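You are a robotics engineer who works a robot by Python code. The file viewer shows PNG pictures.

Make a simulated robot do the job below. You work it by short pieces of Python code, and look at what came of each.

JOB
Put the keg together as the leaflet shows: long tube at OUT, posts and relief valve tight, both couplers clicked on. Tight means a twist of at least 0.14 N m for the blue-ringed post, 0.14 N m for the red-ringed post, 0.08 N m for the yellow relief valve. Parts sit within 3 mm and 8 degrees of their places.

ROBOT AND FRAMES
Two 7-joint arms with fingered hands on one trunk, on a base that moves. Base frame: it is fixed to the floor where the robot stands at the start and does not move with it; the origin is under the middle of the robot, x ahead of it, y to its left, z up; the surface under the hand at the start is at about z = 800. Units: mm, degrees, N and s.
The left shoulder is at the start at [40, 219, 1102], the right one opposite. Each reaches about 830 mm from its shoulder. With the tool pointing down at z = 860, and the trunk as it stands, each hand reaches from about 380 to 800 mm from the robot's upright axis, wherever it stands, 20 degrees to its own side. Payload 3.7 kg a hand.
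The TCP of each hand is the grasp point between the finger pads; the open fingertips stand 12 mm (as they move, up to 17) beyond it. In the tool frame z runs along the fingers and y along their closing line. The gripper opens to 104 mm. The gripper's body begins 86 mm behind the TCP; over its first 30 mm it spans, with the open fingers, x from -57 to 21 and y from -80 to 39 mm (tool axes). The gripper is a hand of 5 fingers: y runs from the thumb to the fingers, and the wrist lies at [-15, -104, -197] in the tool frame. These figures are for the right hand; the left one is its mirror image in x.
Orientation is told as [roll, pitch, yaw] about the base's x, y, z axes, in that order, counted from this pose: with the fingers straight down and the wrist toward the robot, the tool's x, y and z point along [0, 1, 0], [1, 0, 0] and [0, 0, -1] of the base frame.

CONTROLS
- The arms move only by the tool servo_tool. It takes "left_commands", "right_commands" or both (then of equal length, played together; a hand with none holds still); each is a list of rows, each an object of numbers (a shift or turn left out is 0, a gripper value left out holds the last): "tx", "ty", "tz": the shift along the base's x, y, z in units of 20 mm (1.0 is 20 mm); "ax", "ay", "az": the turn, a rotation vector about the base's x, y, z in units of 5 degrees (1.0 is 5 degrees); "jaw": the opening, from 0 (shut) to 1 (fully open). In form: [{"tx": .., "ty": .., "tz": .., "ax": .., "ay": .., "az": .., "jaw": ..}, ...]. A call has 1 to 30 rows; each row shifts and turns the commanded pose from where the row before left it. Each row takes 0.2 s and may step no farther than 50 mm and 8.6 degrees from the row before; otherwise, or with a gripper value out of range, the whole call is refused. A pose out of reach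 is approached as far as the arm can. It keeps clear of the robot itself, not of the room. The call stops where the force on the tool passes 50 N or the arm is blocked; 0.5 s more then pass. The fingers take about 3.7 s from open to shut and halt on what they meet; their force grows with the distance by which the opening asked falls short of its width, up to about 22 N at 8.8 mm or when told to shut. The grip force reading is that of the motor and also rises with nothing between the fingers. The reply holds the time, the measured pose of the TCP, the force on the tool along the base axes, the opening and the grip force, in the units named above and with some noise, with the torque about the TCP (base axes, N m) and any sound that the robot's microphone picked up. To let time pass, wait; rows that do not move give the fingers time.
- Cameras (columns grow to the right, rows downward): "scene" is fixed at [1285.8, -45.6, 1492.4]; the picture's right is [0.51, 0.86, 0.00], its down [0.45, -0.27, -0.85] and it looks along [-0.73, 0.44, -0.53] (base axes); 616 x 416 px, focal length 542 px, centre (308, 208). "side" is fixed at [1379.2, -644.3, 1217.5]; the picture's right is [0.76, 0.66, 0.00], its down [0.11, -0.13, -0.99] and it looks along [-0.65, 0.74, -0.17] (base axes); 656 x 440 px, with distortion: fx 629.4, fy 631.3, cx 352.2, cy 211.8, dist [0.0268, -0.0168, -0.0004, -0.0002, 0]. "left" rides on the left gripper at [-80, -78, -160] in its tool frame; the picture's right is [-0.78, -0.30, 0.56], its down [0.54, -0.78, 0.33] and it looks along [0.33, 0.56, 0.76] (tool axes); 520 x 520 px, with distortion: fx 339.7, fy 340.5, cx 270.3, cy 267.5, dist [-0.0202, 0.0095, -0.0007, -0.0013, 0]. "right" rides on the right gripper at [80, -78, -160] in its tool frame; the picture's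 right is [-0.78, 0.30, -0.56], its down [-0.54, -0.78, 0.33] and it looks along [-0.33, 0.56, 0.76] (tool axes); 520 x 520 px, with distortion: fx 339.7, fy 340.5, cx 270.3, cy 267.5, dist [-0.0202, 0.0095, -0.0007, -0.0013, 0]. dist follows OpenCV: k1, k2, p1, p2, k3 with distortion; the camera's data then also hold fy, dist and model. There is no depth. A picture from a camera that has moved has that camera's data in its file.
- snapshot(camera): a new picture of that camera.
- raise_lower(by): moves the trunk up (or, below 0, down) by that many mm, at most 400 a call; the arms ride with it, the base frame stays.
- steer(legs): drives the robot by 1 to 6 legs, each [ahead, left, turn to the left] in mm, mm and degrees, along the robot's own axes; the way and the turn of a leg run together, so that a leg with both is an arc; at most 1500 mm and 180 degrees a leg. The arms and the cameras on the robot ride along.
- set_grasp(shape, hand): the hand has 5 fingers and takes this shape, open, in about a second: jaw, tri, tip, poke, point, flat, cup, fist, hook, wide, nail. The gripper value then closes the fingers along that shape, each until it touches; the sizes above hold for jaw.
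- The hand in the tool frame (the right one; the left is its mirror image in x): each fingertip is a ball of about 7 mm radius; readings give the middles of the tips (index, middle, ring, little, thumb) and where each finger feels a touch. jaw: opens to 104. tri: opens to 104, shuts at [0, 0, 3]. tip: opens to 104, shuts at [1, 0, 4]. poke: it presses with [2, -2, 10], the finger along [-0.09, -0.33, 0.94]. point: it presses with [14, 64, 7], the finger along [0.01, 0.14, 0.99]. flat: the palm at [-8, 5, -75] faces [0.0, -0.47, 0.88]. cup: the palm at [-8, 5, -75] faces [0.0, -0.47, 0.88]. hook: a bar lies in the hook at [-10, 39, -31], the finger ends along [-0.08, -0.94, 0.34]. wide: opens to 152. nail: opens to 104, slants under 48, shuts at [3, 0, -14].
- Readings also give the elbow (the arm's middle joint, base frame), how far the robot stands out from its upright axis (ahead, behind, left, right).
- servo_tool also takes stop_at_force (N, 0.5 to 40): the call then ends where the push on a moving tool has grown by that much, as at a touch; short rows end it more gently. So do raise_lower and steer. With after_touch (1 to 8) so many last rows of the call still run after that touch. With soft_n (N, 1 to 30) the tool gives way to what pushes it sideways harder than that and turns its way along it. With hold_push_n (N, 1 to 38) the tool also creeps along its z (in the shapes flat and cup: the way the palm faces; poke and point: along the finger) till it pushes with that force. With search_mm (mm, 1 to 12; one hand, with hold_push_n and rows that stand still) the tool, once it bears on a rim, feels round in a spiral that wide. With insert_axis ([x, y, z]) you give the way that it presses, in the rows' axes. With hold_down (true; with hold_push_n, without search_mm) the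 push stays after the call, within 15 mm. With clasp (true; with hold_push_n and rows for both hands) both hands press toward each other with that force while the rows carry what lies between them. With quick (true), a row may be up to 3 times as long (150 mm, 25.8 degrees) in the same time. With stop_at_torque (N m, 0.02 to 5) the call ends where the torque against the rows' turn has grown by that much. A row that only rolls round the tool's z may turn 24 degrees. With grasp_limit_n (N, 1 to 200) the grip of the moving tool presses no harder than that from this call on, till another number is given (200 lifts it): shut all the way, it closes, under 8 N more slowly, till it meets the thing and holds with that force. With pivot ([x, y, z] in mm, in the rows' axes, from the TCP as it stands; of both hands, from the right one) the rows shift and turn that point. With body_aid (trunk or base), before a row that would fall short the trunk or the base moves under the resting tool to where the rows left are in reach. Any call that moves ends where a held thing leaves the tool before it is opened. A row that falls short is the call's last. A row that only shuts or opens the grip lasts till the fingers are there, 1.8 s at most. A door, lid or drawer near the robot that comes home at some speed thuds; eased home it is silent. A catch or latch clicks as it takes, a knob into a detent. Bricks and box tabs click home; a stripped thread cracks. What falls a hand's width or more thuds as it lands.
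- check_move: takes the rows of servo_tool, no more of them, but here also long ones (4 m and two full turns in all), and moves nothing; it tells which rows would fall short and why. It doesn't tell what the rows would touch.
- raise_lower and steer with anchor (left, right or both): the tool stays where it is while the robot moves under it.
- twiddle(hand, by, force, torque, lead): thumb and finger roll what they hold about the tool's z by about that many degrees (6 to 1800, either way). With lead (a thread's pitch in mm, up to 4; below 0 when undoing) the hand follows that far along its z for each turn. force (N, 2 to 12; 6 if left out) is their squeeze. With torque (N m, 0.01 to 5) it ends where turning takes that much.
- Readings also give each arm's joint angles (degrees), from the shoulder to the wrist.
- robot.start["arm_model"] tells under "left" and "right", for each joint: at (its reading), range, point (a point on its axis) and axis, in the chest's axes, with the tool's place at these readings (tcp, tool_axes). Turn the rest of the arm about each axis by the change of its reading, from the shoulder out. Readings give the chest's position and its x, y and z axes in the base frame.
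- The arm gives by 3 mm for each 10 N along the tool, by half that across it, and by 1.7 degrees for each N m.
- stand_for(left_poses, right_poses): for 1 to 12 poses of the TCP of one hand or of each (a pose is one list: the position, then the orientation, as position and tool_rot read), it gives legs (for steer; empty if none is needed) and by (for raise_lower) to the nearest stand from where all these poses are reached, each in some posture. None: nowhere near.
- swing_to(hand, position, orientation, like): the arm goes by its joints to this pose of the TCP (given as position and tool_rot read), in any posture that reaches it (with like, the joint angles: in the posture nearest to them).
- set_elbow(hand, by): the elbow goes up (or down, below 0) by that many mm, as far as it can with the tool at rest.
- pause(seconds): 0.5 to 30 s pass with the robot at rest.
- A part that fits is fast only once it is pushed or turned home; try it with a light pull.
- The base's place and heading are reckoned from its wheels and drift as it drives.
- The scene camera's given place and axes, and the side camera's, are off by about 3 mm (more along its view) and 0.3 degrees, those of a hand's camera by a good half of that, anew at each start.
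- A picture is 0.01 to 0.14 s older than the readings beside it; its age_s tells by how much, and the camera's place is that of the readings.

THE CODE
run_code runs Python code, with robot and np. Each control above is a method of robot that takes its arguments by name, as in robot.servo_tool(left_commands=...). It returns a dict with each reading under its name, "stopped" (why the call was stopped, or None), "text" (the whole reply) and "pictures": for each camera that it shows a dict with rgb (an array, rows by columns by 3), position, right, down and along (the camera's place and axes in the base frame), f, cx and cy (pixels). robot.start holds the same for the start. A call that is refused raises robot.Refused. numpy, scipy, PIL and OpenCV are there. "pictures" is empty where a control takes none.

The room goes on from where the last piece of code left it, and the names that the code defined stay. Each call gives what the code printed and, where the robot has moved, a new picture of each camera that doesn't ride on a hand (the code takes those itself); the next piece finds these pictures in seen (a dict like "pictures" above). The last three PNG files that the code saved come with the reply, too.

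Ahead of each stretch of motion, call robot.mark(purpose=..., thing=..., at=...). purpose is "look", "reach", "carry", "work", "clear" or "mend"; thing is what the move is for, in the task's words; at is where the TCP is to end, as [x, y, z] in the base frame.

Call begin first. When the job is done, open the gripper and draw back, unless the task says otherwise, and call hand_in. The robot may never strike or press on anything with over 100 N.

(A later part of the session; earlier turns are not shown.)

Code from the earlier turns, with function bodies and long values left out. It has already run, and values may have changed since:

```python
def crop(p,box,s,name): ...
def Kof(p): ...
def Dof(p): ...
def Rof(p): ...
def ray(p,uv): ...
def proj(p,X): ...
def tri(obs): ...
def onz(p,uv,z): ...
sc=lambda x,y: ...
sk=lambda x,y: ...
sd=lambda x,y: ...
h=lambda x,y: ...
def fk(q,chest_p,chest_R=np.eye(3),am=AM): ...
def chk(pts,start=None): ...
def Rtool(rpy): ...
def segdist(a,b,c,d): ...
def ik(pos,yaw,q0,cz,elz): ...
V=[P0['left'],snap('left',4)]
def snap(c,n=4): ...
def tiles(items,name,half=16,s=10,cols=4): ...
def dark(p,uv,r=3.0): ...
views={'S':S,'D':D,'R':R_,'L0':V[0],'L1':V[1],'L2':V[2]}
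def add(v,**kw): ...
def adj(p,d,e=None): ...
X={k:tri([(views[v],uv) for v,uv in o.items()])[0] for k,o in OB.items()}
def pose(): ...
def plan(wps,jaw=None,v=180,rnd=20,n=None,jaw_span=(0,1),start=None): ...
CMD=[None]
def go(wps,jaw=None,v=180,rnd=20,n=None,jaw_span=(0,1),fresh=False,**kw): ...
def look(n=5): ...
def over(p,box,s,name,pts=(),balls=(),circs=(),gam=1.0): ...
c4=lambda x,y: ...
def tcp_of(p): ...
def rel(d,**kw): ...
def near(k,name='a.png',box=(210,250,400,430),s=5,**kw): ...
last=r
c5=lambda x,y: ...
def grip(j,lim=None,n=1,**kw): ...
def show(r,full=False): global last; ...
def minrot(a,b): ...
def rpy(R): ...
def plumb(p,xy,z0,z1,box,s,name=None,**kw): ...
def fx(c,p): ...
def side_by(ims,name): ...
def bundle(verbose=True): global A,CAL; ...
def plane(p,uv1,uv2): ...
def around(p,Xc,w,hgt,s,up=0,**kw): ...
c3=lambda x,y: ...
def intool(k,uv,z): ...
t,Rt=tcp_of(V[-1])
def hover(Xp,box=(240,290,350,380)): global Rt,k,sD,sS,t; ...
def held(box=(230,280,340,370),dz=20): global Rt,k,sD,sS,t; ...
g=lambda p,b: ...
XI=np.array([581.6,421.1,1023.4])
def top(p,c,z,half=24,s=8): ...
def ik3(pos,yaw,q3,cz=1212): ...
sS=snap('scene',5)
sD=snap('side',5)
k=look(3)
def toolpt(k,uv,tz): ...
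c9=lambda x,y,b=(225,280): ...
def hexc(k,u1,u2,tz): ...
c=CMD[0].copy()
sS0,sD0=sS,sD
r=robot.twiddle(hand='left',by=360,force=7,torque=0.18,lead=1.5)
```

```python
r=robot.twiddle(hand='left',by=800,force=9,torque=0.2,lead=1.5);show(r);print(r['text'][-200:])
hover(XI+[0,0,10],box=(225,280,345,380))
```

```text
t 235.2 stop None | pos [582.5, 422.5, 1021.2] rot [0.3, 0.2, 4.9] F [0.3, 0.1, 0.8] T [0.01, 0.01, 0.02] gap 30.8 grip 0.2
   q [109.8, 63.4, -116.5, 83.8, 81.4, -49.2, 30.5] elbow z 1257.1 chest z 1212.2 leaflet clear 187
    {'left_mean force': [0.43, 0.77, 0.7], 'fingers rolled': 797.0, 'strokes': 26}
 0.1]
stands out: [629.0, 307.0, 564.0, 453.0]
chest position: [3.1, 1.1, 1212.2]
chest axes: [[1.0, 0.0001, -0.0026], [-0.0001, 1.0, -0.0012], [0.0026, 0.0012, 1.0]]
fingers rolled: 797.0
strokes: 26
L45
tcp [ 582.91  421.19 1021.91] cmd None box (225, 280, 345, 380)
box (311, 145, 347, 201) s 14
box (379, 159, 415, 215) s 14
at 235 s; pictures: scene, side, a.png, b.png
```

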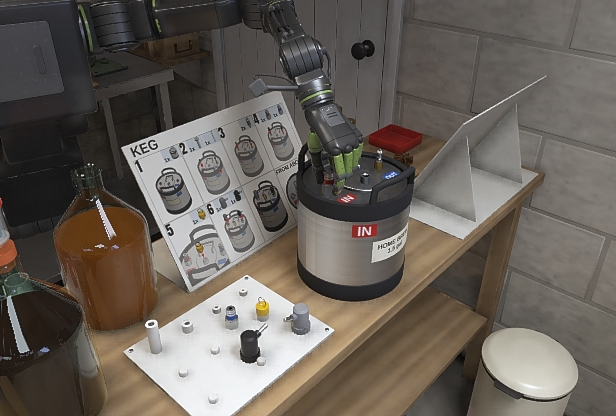

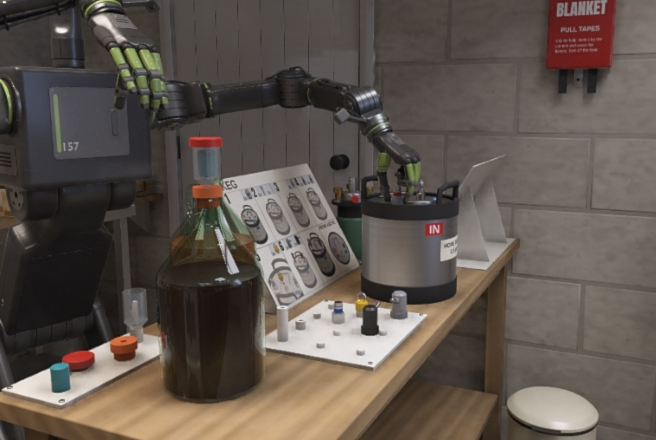

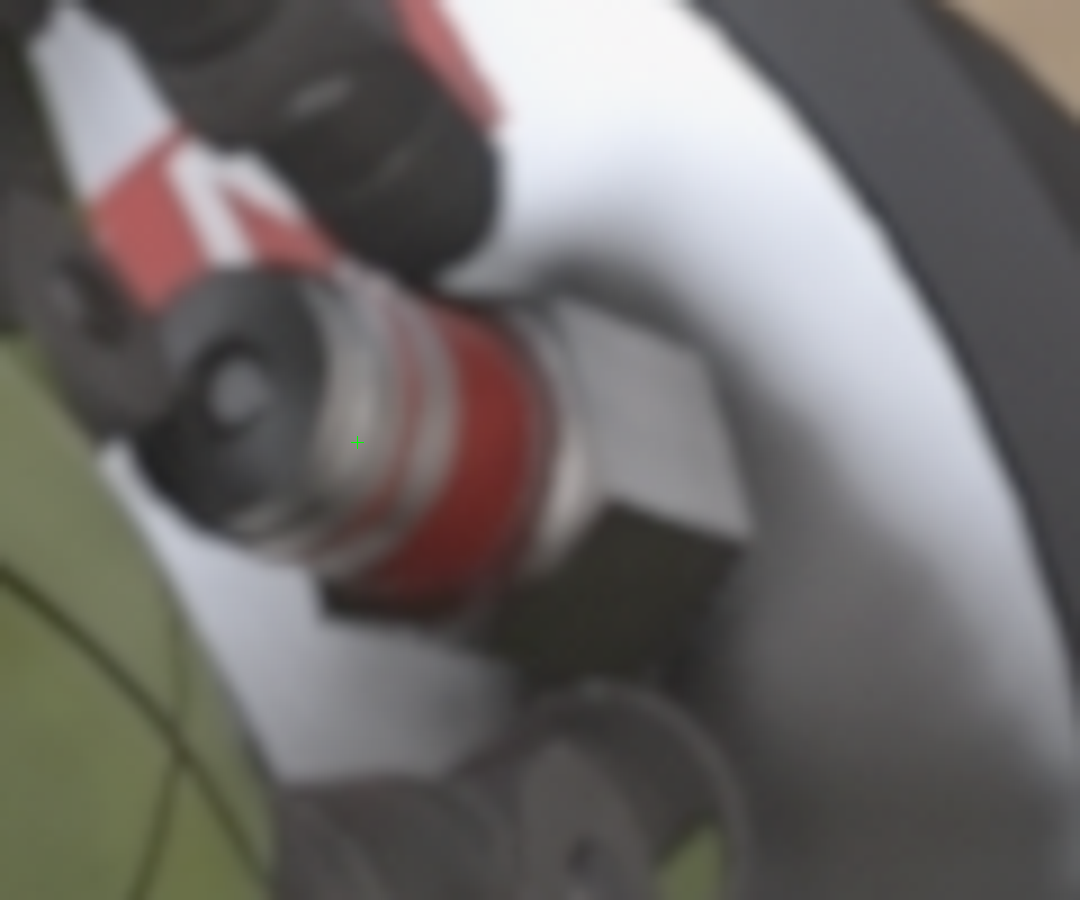

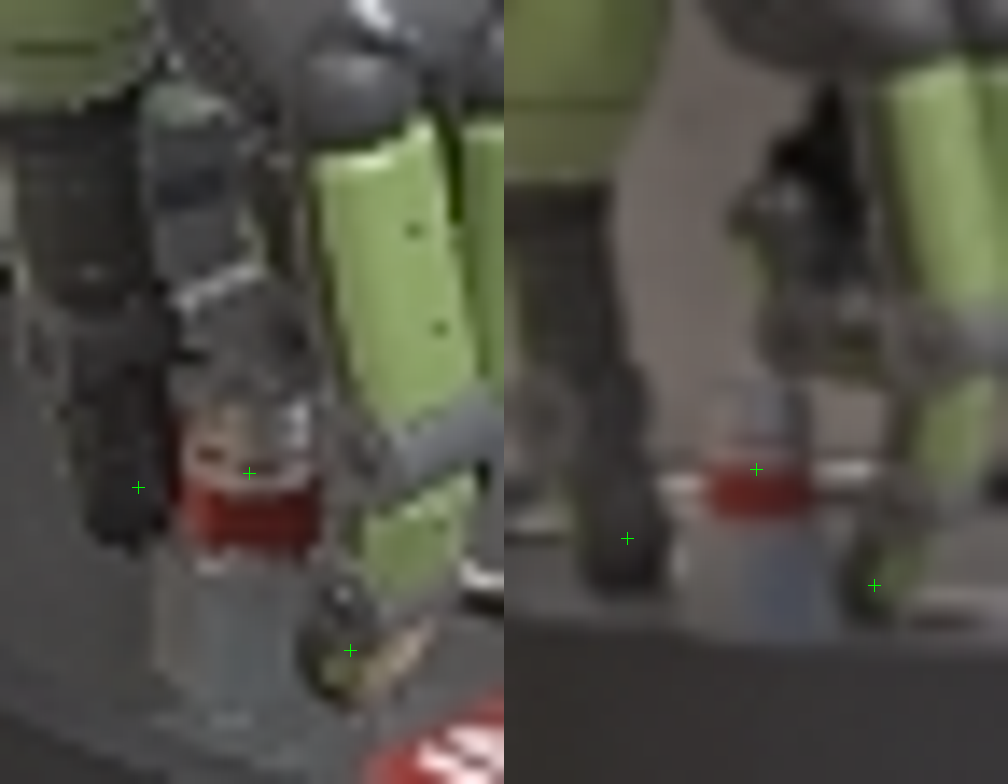

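```python
grip(0.0,20,n=4)
def turn(deg,n,tq,hold=0):
    r=robot.servo_tool(left_commands=[dict(az=-deg/5/n)]*n+[dict(az=0.0)]*hold,stop_at_torque=tq);CMD[0]=None;show(r);return r
turn(24,12,0.2)
for i in range(3):
    r=robot.pause(seconds=0.5);print(r['left_ft_torque'],r['left_ft_force'],r['left_grasp_force'],{k:v for k,v in r.items() if 'left_mean' in k})
k=look(3);near(k,box=(225,280,345,380),s=9)
```

```text
t 237.1 stop None | pos [582.6, 422.3, 1021.1] rot [0.3, 0.1, 5.0] F [-1.3, 1.0, 0.2] T [0.0, 0.0, 0.04] gap 16.6 grip 8.7
   q [109.8, 63.4, -116.6, 83.9, 81.3, -49.2, 30.6] elbow z 1257.1 chest z 1212.2 leaflet clear 187
    {'left_mean force': [-0.27, 0.05, 0.02], 'left_touch': [[-0.5, 10.8, 4.1], None, None, None, [1.0, -13.7, 2.9]]}
   tips [[-0.1, 16.4, 4.0], [8.9, -3.1, -58.1], [0.0, -19.0, 2.4]]
t 240.6 stop None | pos [581.9, 420.7, 1022.7] rot [0.1, 0.2, -18.5] F [-3.9, -2.8, -0.1] T [-0.02, -0.04, 0.17] gap 14.8 grip 20.1
   q [103.2, 63.8, -108.1, 74.5, 104.2, -49.2, -11.8] elbow z 1241.9 chest z 1212.2 leaflet clear 175
    {'left_touch': [[0.1, 10.4, 4.4], None, None, None, [-1.5, -14.7, 3.5]]}
[0.0, -0.02, 0.17] [-1.8, -2.5, 1.5] 19.8 {'left_mean force': [-3.23, -2.28, -0.2]}
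[-0.01, 0.0, 0.21] [-3.2, -1.1, -0.9] 20.0 {'left_mean force': [-2.37, -1.93, -0.29]}
[0.0, -0.03, 0.18] [-2.5, -2.2, 0.0] 20.7 {'left_mean force': [-2.61, -2.08, -0.38]}
L46
at 242 s; pictures: scene, side, a.png
```

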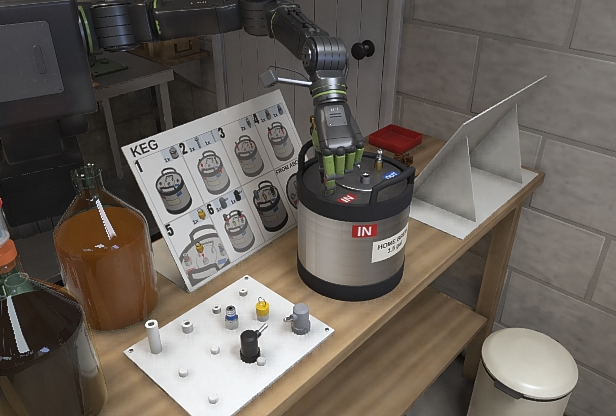

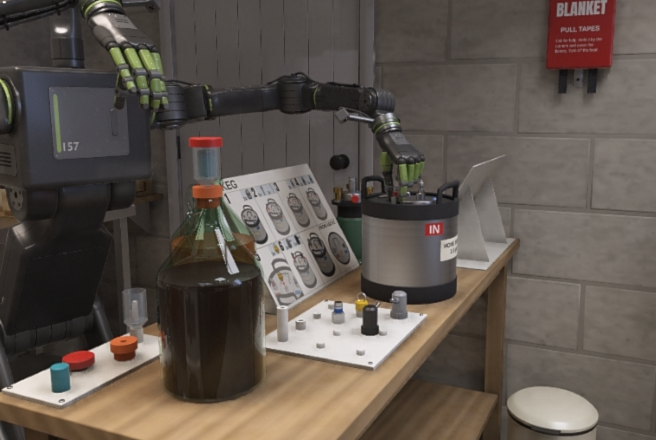

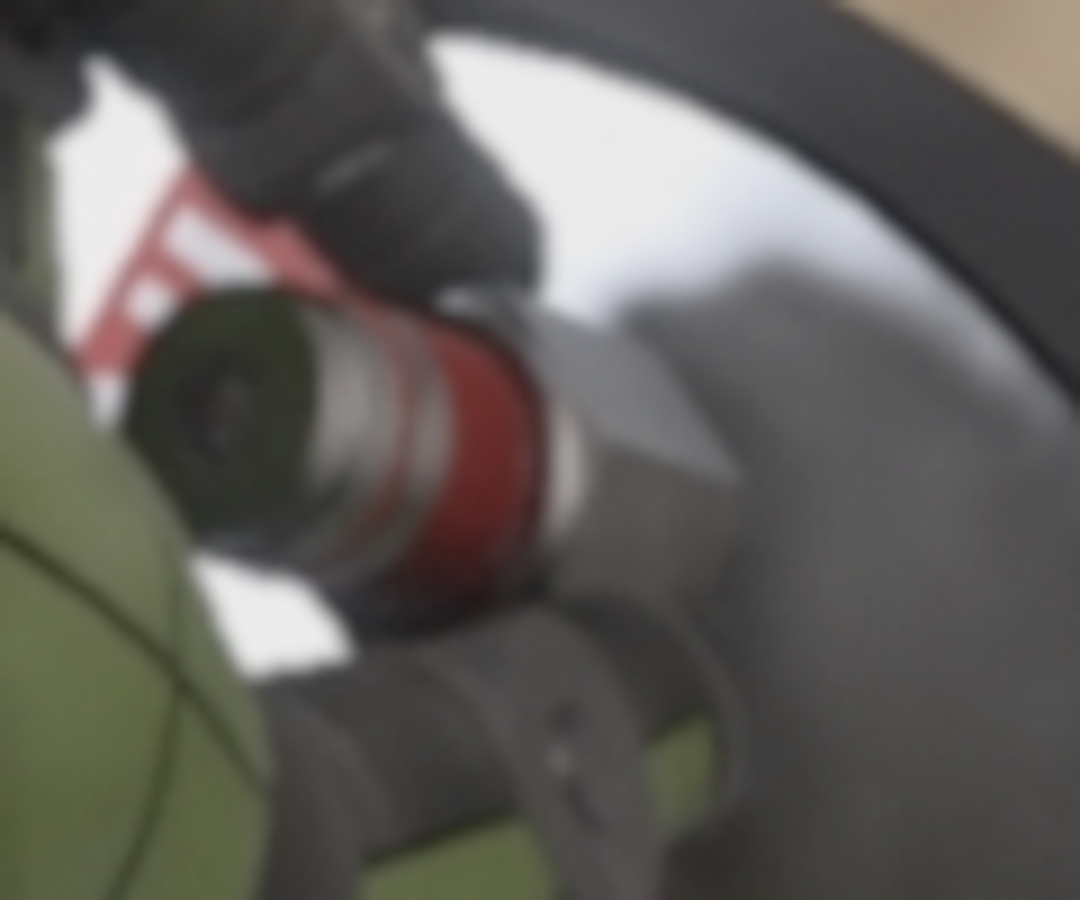

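```python
turn(8,6,0.05)
def tq(n=3):
    T_=[]
    for i in range(n):
        r=robot.pause(seconds=0.5);T_.append(r['left_ft_torque'][2])
    print('Tz',T_,np.mean(T_),r['left_mean force'],r['left_grasp_force']);globals()['last']=r
tq()
k=look(3);near(k,box=(225,280,345,380),s=9);print(tcp_of(V[-1])[0])
```

```text
t 243.6 stop None | pos [581.0, 419.5, 1021.3] rot [0.0, 0.1, -26.8] F [-3.1, -3.9, 0.1] T [-0.06, -0.02, 0.09] gap 14.8 grip 20.0
   q [100.2, 63.0, -104.4, 70.2, 111.4, -52.2, -25.9] elbow z 1234.4 chest z 1211.7 leaflet clear 169
    {'left_touch': [[0.0, 10.2, 3.6], None, None, None, [2.8, -13.7, 3.0]]}
Tz [0.08, -0.02, 0.02] 0.02666666666666667 [-2.55, -3.49, 0.28] 20.1
L47
[ 583.13  419.33 1022.22]
at 245 s; pictures: scene, side, a.png
```

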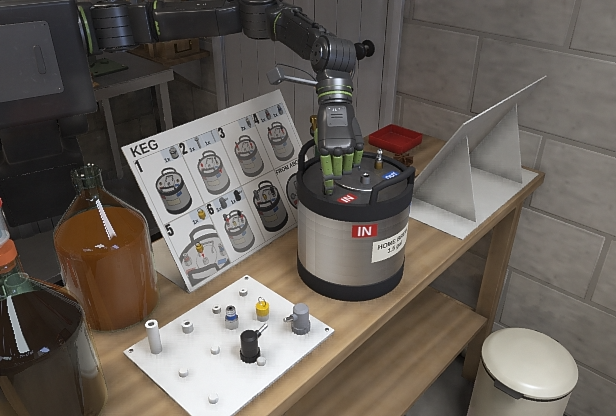

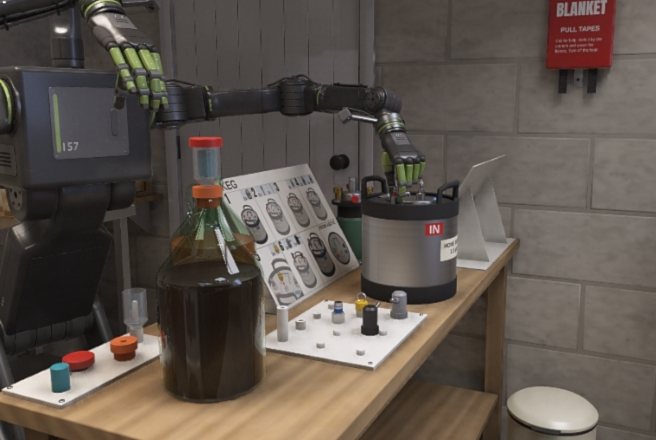

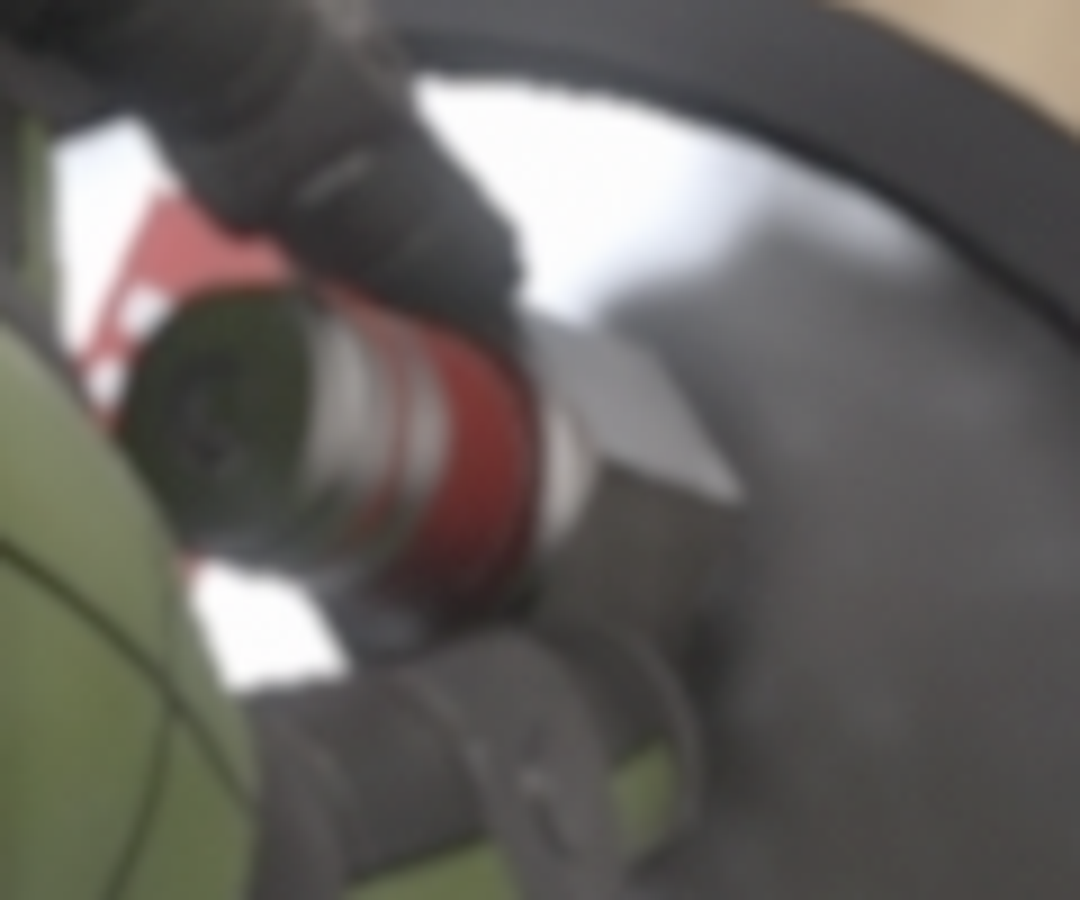

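```python
side_by([top(A[v],XI+[15,0,0],1006,half=50,s=5) for v in ['L45','L46','L47']],'a.png')
def hexang(k,u1,u2,z=1006.5):
    p=adj(views[k],CAL['L']);a,b=onz(p,u1,z),onz(p,u2,z);return np.degrees(np.arctan2(*(b-a)[1::-1])),np.linalg.norm(b-a)
print(hexang('L43',c9(727,400),c9(730,604),1010.5),hexang('L44',c9(705,365),c9(746,562),1008.5),hexang('L45',c9(695,348),c9(751,539)),hexang('L46',c9(637,337),c9(743,479)),hexang('L47',c9(650,347),c9(745,501)))
sS1=snap('scene',4)
side_by([over(x,(290,130,420,230),4,None) for x in (fx('S',sS0),fx('S',sS),fx('S',sS1))],'b.png')
print(last['left_fingertips'],V[46]['tips'],V[45]['tips'])
```

```text
(np.float64(162.2781368256159), np.float64(13.242339004011304)) (np.float64(174.36602219581565), np.float64(13.536851771823256)) (np.float64(179.20852586006677), np.float64(13.588002810958477)) (np.float64(175.95604404559384), np.float64(13.11194476038893)) (np.float64(162.96715161798804), np.float64(13.090168817243178))
[[0.4, 14.5, 3.2], [9.0, -2.0, -58.9], [26.6, -5.0, -66.3], [36.3, -6.2, -70.1], [0.9, -19.5, 3.9]] [[ -0.3  14.4   4.1]
 [  9.   -2.  -58.9]
 [ 26.6  -5.  -66.3]
 [ 36.3  -6.2 -70.1]
 [ -2.7 -17.6   3.5]] [[ -0.2  19.9   4.3]
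 [  7.4  -3.6 -48.4]
 [ 23.9  -6.6 -55.1]
 [ 36.1  -8.2 -62.1]
 [  0.4 -24.7   1.2]]
at 245 s; pictures: a.png, b.png
```

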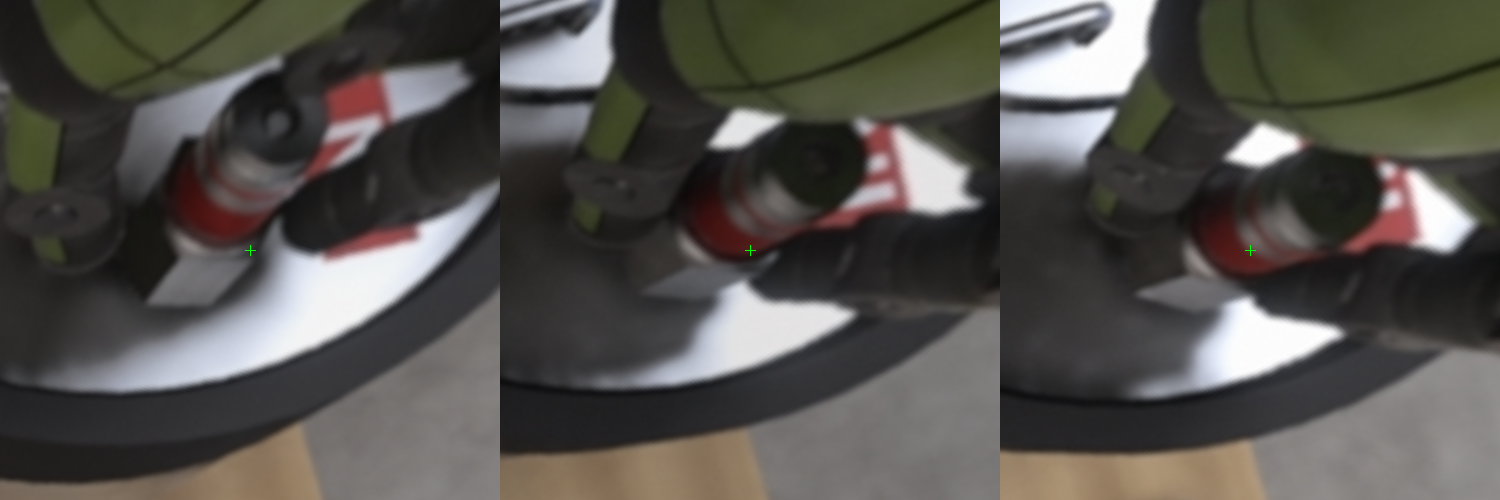

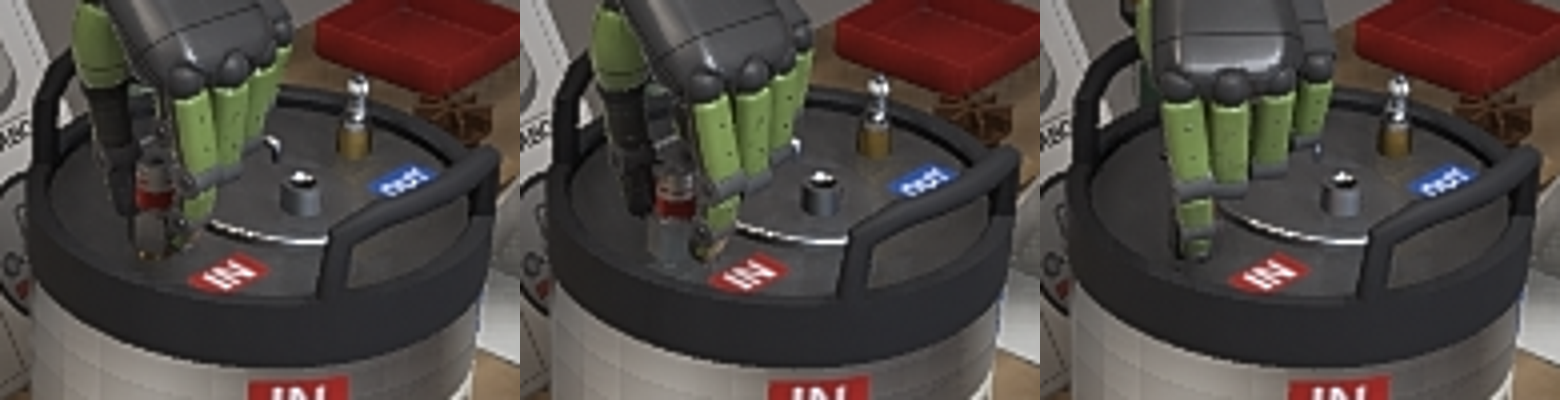

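```python
for i in range(3):
    r=robot.servo_tool(left_commands=[dict(az=-1.5/5,tx=-0.01*(i==0),ty=-0.015*(i==0))]*3,stop_at_torque=0.17);show(r);print(r['left_fingertips'][4])
    if r['stopped'] or r['left_ft_torque'][2]>0.15: break
k=look(3);near(k,box=(225,280,345,380),s=9);print(tcp_of(V[-1])[0])
```

```text
t 245.9 stop None | pos [581.5, 420.1, 1021.8] rot [0.0, -0.1, -31.5] F [1.3, -1.0, 0.1] T [-0.01, -0.01, 0.03] gap 14.5 grip 20.0
   q [98.8, 62.4, -102.3, 67.8, 114.7, -54.6, -33.3] elbow z 1234.9 chest z 1211.4 leaflet clear 166
    {'left_touch': [[0.3, 10.1, 4.4], None, None, None, [-0.4, -14.4, 2.9]]}
[0.7, -19.3, 3.5]
t 246.9 stop None | pos [581.9, 420.5, 1021.7] rot [0.3, 0.1, -35.7] F [-0.9, -0.2, 1.0] T [0.02, 0.03, 0.04] gap 14.3 grip 19.8
   q [98.9, 61.0, -103.2, 64.6, 118.9, -56.6, -40.3] elbow z 1235.6 chest z 1212.0 leaflet clear 168
    {'left_touch': [[-0.8, 10.0, 4.1], None, None, None, [-1.3, -13.7, 2.9]]}
[-2.0, -19.7, 2.9]
t 247.9 stop None | pos [581.6, 420.4, 1023.1] rot [0.0, -0.1, -40.2] F [-1.0, 0.9, 0.0] T [0.02, 0.0, 0.18] gap 14.7 grip 19.8
   q [97.5, 59.8, -101.2, 61.3, 121.7, -59.9, -46.9] elbow z 1233.6 chest z 1211.9 leaflet clear 165
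    {'left_touch': [[-0.7, 11.1, 4.2], None, None, None, [-1.5, -14.0, 3.1]]}
[-1.9, -18.4, 2.8]
L48
[ 583.15  421.32 1021.99]
at 248 s; pictures: scene, side, a.png
```

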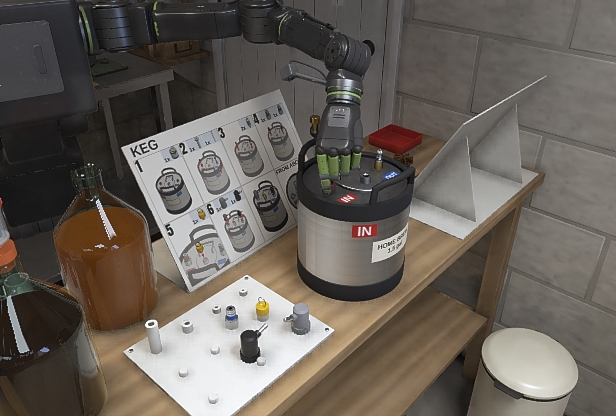

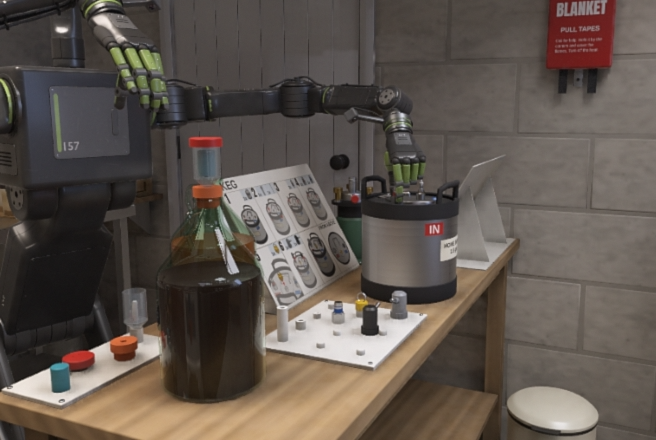

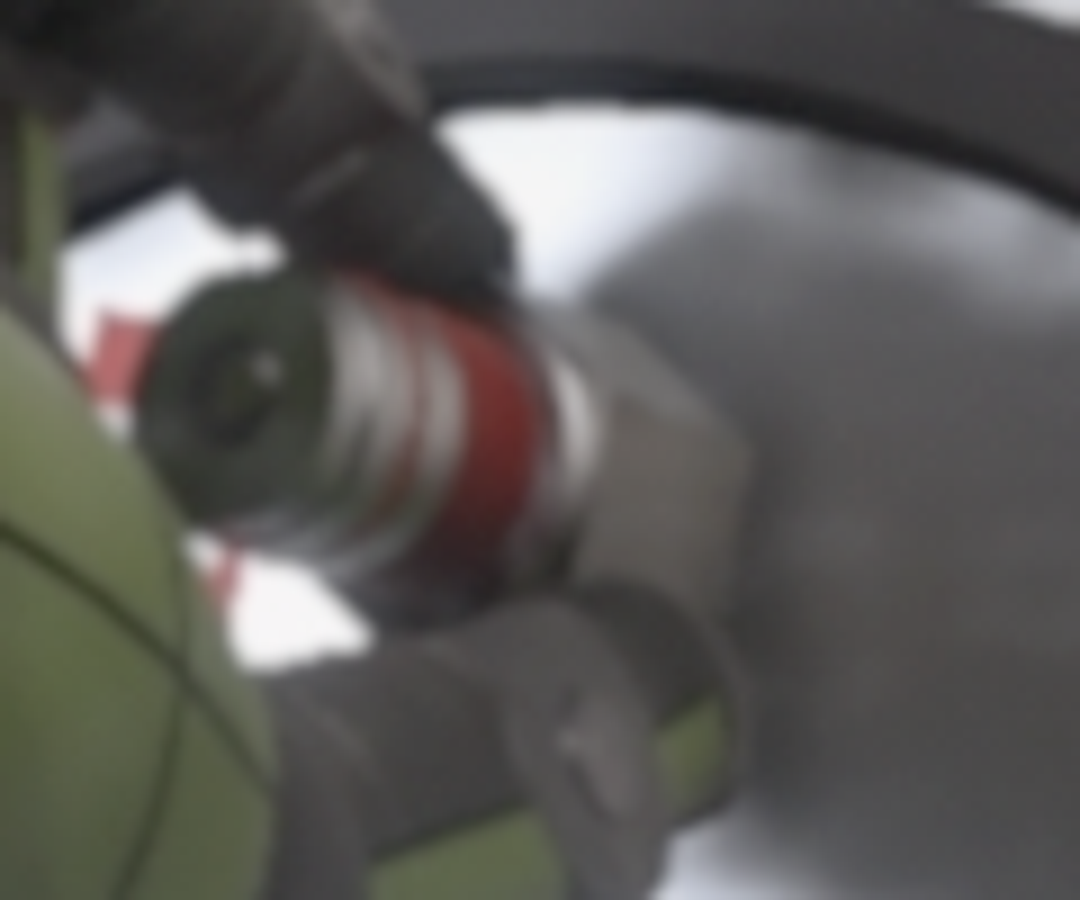

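```python
for i in range(5):
    r=robot.servo_tool(left_commands=[dict(az=-0.8/5)]*2);last=r
    print(r['left_tool_rot'][2],r['left_ft_torque'],r['left_ft_force'],r['left_fingertips'][4],r['left_grasp_force'],{k:v for k,v in r.items() if k not in robot.start and 'right' not in k and 'allow' not in k})
    if r['left_ft_torque'][2]>0.24: break
k=look(3);near(k,box=(225,280,345,380),s=9);print(tcp_of(V[-1])[0])
side_by([top(A[v],XI+[0,0,0],1006,half=25,s=8) for v in ['L46','L47','L48','L49']],'b.png')
```

```text
-41.9 [-0.03, -0.04, 0.13] [-4.8, -2.6, -0.3] [0.3, -18.0, 2.9] 20.6 {'left_touch': [[-0.6, 10.0, 3.8], None, None, None, [0.1, -14.1, 2.5]]}
-43.8 [-0.04, 0.01, 0.0] [-6.6, -4.1, 0.1] [0.0, -18.6, 3.4] 20.1 {'left_touch': [[1.4, 10.3, 4.3], None, None, None, [1.3, -14.0, 3.1]]}
-45.5 [-0.02, 0.01, 0.05] [-6.6, -2.5, 0.3] [-1.2, -18.9, 2.3] 20.0 {'left_touch': [[0.3, 8.5, 3.7], None, None, None, [-0.3, -14.3, 2.5]]}
-46.7 [-0.05, 0.05, 0.06] [-4.7, -3.3, -0.4] [-1.2, -18.9, 2.3] 19.7 {'left_touch': [[-0.1, 9.2, 3.9], None, None, None, [0.1, -13.3, 2.0]]}
-48.5 [-0.01, 0.04, 0.06] [-5.3, -3.5, -0.4] [-1.9, -18.7, 2.8] 20.3 {'left_touch': [[0.3, 8.9, 3.8], None, None, None, [-1.0, -13.8, 3.4]]}
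L49
[ 580.67  417.71 1021.65]
at 251 s; pictures: scene, side, a.png, b.png
```

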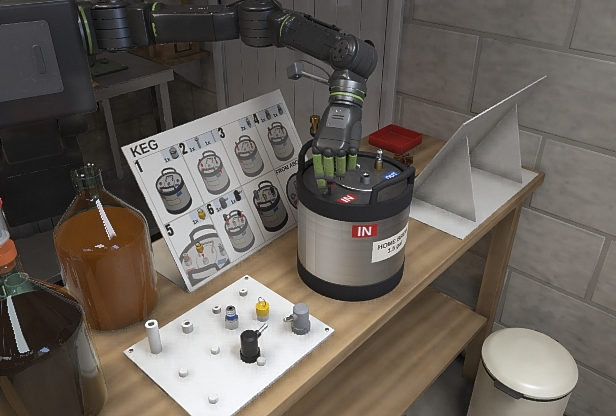

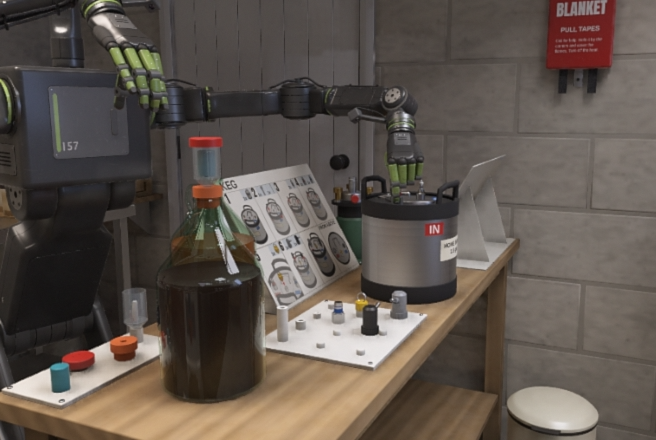

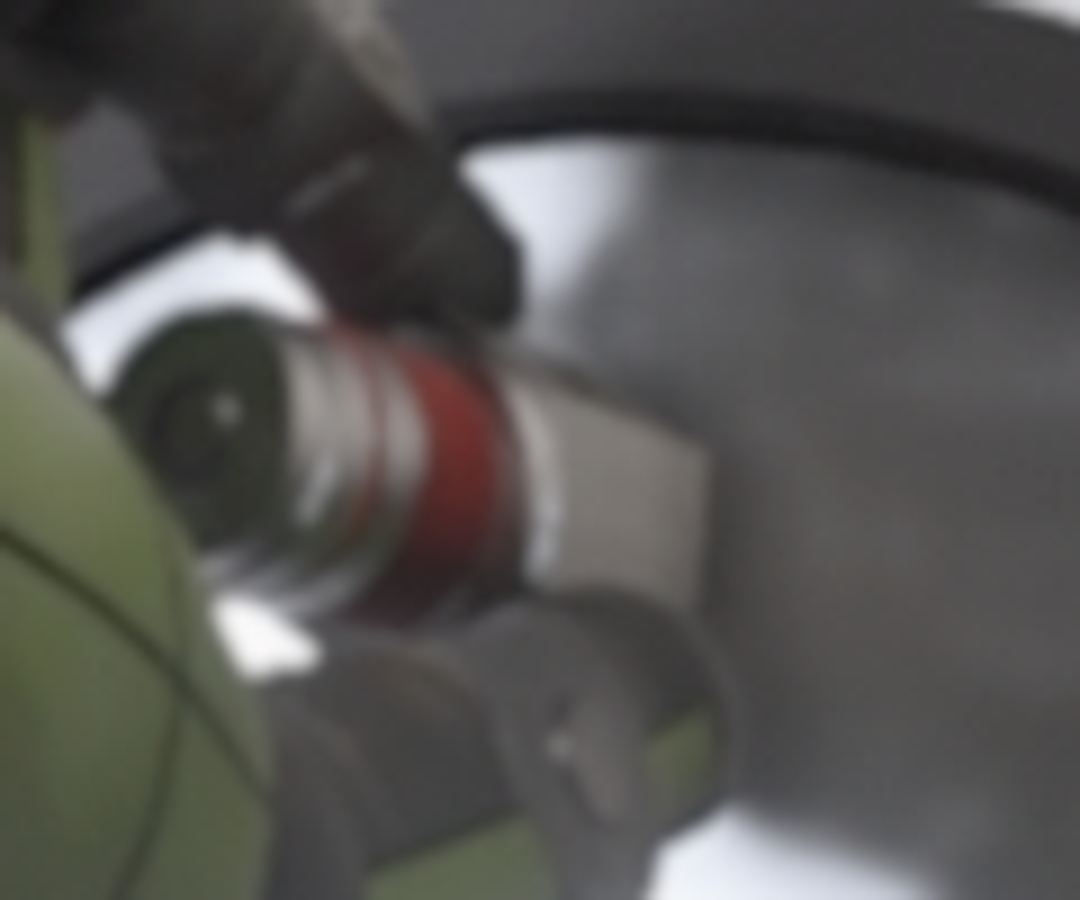

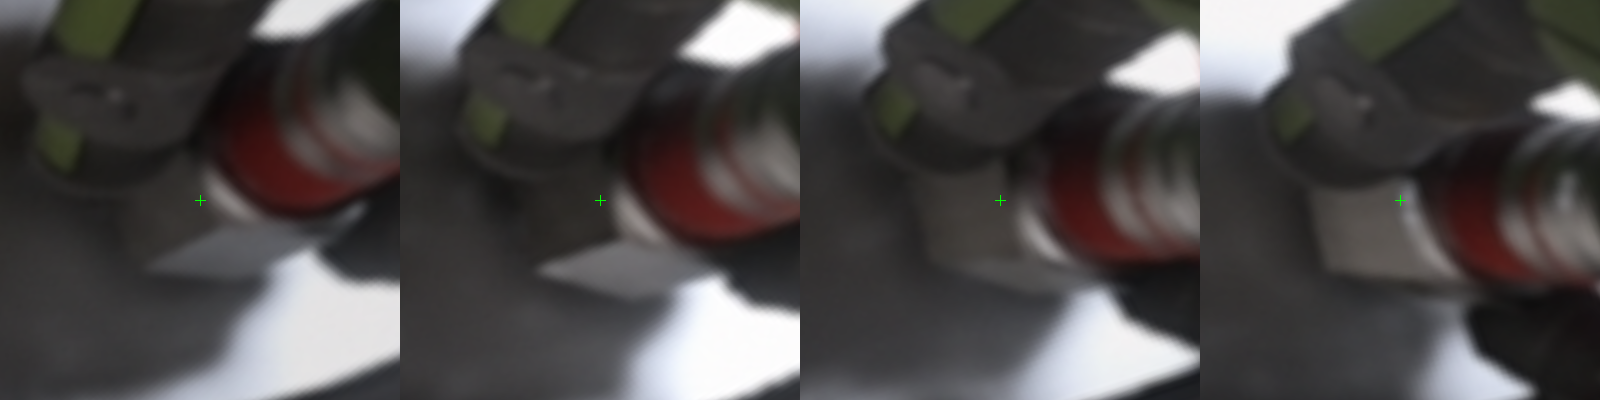

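```python
robot.mark(purpose='clear',thing='red-ringed post',at=[583,421,1090])
grip(0.33,n=1)
def resync():
    p=robot.snapshot(camera='left')['pictures']['left'];CMD[0]=np.r_[(tcp_of(p)[0]+pose()[0])/2+[0.5,0.1,0.8],0,0,pose()[1][2]];print('cmd',CMD[0])
resync();c=CMD[0].copy();p=X['blue']+[0.8,0.6,0]
robot.mark(purpose='reach',thing='blue-ringed post',at=[p[0],p[1],825])
go([(c[0],c[1],1110,c[5]),(p[0],p[1]+40,1090,-10),(p[0],p[1],950,0),(p[0],p[1],870,0)],v=170,rnd=35)
hover(X['blue'])
```

```text
t 253.2 stop None | pos [579.9, 419.0, 1021.3] rot [0.0, 0.2, -48.5] F [-1.6, 0.9, 1.5] T [-0.06, 0.01, 0.01] gap 33.0 grip 0.1
   q [95.4, 57.3, -98.4, 55.7, 124.9, -66.1, -57.4] elbow z 1227.0 chest z 1212.6 leaflet clear 162
    {'left_mean force': [-1.55, 0.56, 0.8], 'left_touch': [[-3.2, 25.1, 10.8], None, None, None, None]}
   tips [[-0.1, 23.0, 4.0], [7.6, -4.7, -49.9], [-0.7, -24.2, 2.6]]
cmd [ 580.87  418.51 1022.16    0.      0.    -48.5 ]
t 258.9 stop None | pos [607.8, 210.5, 870.3] rot [0.4, 0.3, -0.1] F [0.4, -0.1, 0.3] T [0.01, 0.04, 0.01] gap 33.4 grip 0.0
   q [92.2, 36.1, -121.2, 83.5, 54.4, -40.7, 72.5] elbow z 1215.1 chest z 1211.9 leaflet clear 142
L50
tcp [608.09 210.49 869.75] cmd [606.   207.97 870.     0.     0.     0.  ] box (240, 290, 350, 380)
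box (213, 274, 249, 330) s 14
box (320, 268, 356, 324) s 14
at 259 s; pictures: scene, side, a.png, b.png
```

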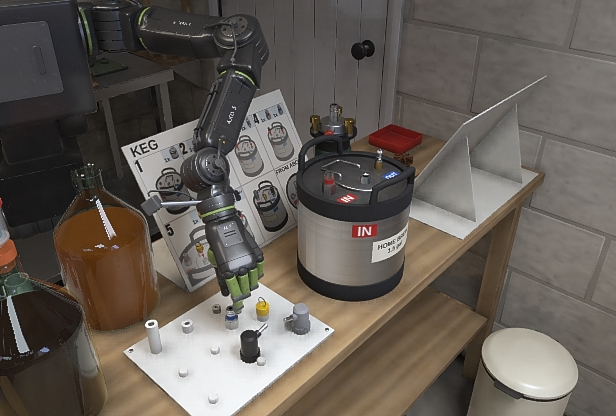

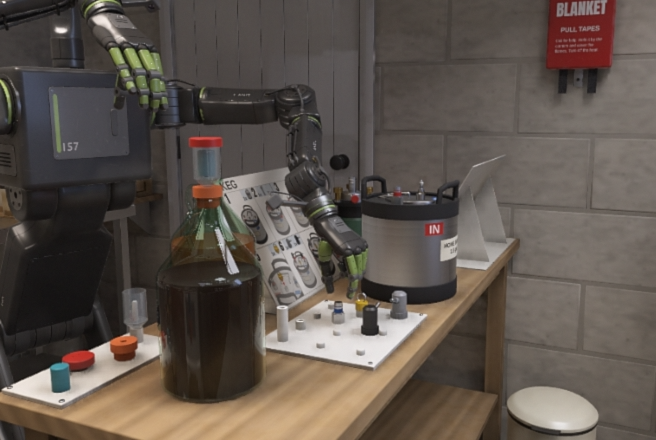

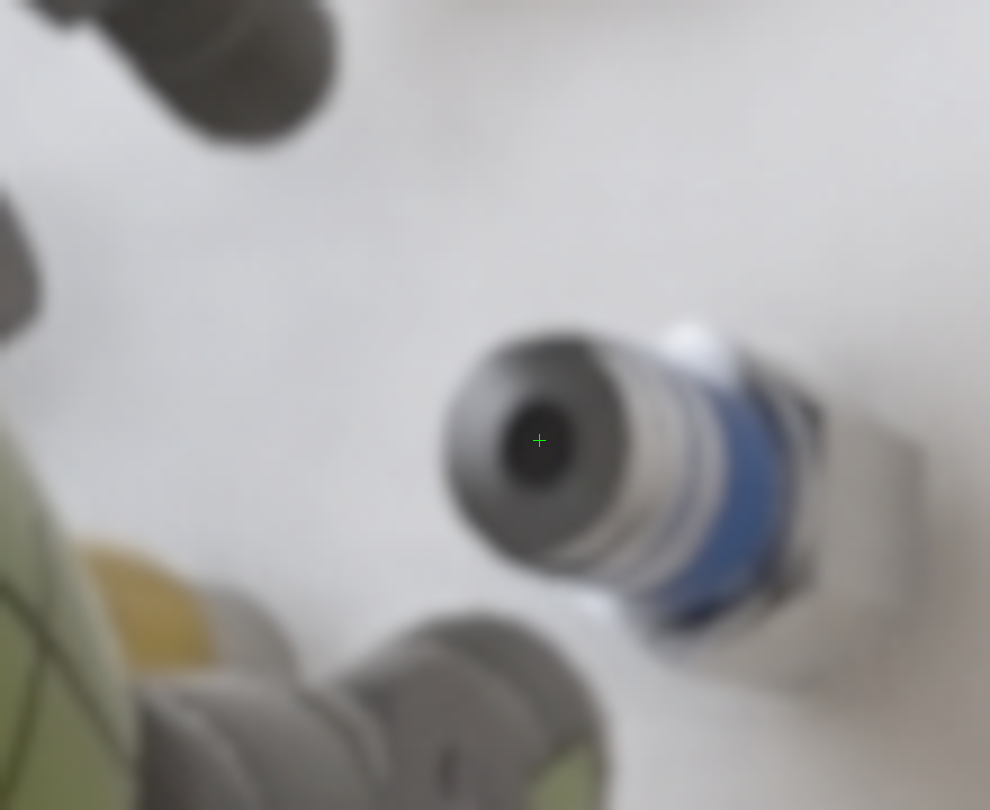

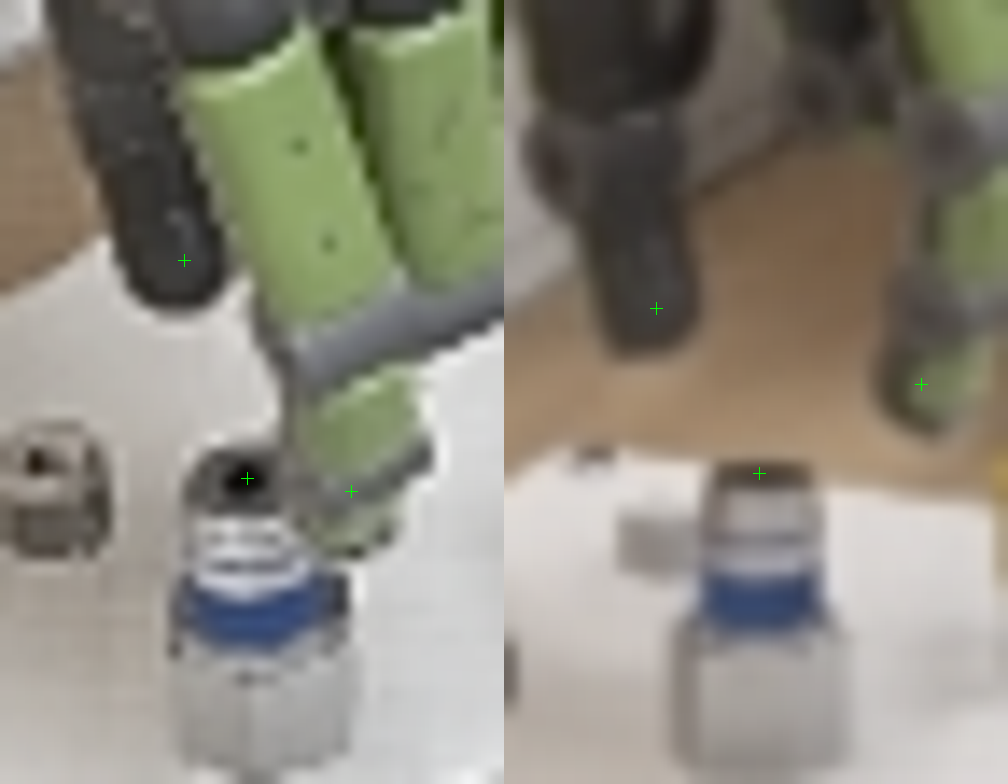

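```python
uv=(240+537/9,290+445/9);a=intool(k,uv,849.0)[1];print(a)
CMD[0][:3]=[608.4,210.5,870.6]
d=Rt@np.r_[a[:2]-np.array([-.9,-.7]),0];print(d)
c=CMD[0].copy()
go([(c[0]+d[0],c[1]+d[1],863,0),(c[0]+d[0],c[1]+d[1],825,0)],n=9,rnd=4,stop_at_force=4)
k=look(3);im1=over(A[k],(225,285,335,375),6,None,gam=.7)
if not last['stopped']: grip(0.0,9,n=3)
k=look(3);side_by([im1,over(A[k],(225,285,335,375),6,None,gam=.7)],'a.png');print(tcp_of(V[-1])[0])
```

```text
[-3.05 -3.08 20.74]
[-2.38 -2.14 -0.01]
t 261.4 stop None | pos [605.2, 207.5, 824.5] rot [0.5, 0.2, -0.2] F [-0.1, -0.1, 0.8] T [-0.02, -0.01, 0.01] gap 33.4 grip 0.2
   q [86.5, 33.7, -121.9, 79.2, 48.7, -37.4, 77.0] elbow z 1186.7 chest z 1213.0 leaflet clear 120
    {'left_touch': [None, [7.0, 2.1, -24.7], None, None, None]}
L51
t 263.1 stop None | pos [605.2, 207.5, 824.3] rot [0.3, 0.1, -0.1] F [-0.3, -0.2, -0.4] T [-0.03, -0.01, 0.0] gap 19.7 grip 9.1
   q [86.4, 33.7, -121.9, 79.2, 48.7, -37.4, 77.1] elbow z 1186.7 chest z 1213.0 leaflet clear 119
    {'left_mean force': [0.0, -0.13, -0.01], 'left_touch': [[0.3, 12.4, 4.2], None, None, None, [-1.1, -12.6, 2.3]]}
   tips [[0.5, 16.2, 4.6], [7.1, -4.2, -53.9], [-0.2, -18.9, 2.6]]
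L52
[605.35 207.93 823.75]
at 263 s; pictures: scene, side, a.png
```

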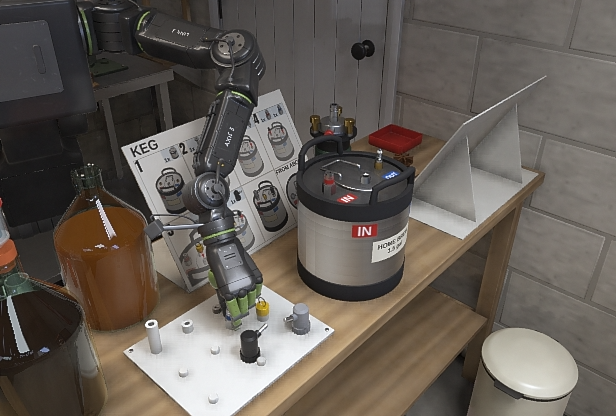

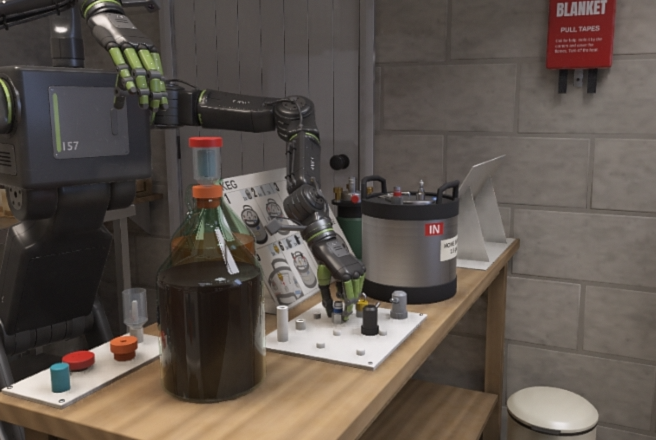

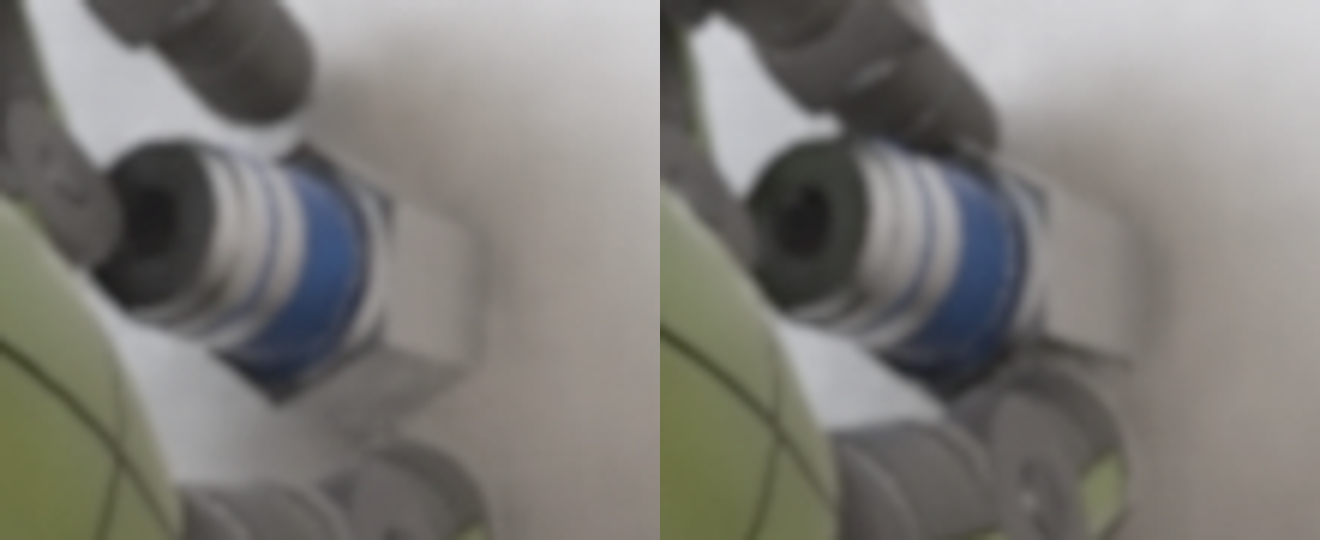

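```python
XO=np.array([549.6,557.1,1023.3])
robot.mark(purpose='carry',thing='blue-ringed post',at=[550.5,557.7,1026])
c=CMD[0].copy()
go([(c[0],c[1],880,0),(c[0]-5,c[1]+30,1085,5),(553,535,1112,22),(550.6,557.8,1100,22),(550.6,557.8,1069,22)],v=150,rnd=25)
hover(XO+[0,0,22],box=(225,280,345,380))
```

```text
t 270.0 stop None | pos [549.3, 557.8, 1067.6] rot [0.5, 0.2, 22.0] F [0.5, -0.7, -0.6] T [-0.02, 0.01, 0.0] gap 18.0 grip 8.7
   q [117.3, 70.7, -117.7, 73.4, 82.3, -57.4, 27.2] elbow z 1261.0 chest z 1212.6 leaflet clear 196
    {'left_touch': [[1.4, 12.3, 4.4], None, None, None, [-0.8, -12.9, 2.2]]}
L53
tcp [ 549.61  558.56 1067.27] cmd [ 550.6  557.8 1069.     0.     0.    22. ] box (225, 280, 345, 380)
box (362, 115, 398, 171) s 14
box (403, 146, 439, 202) s 14
at 270 s; pictures: scene, side, a.png, b.png
```

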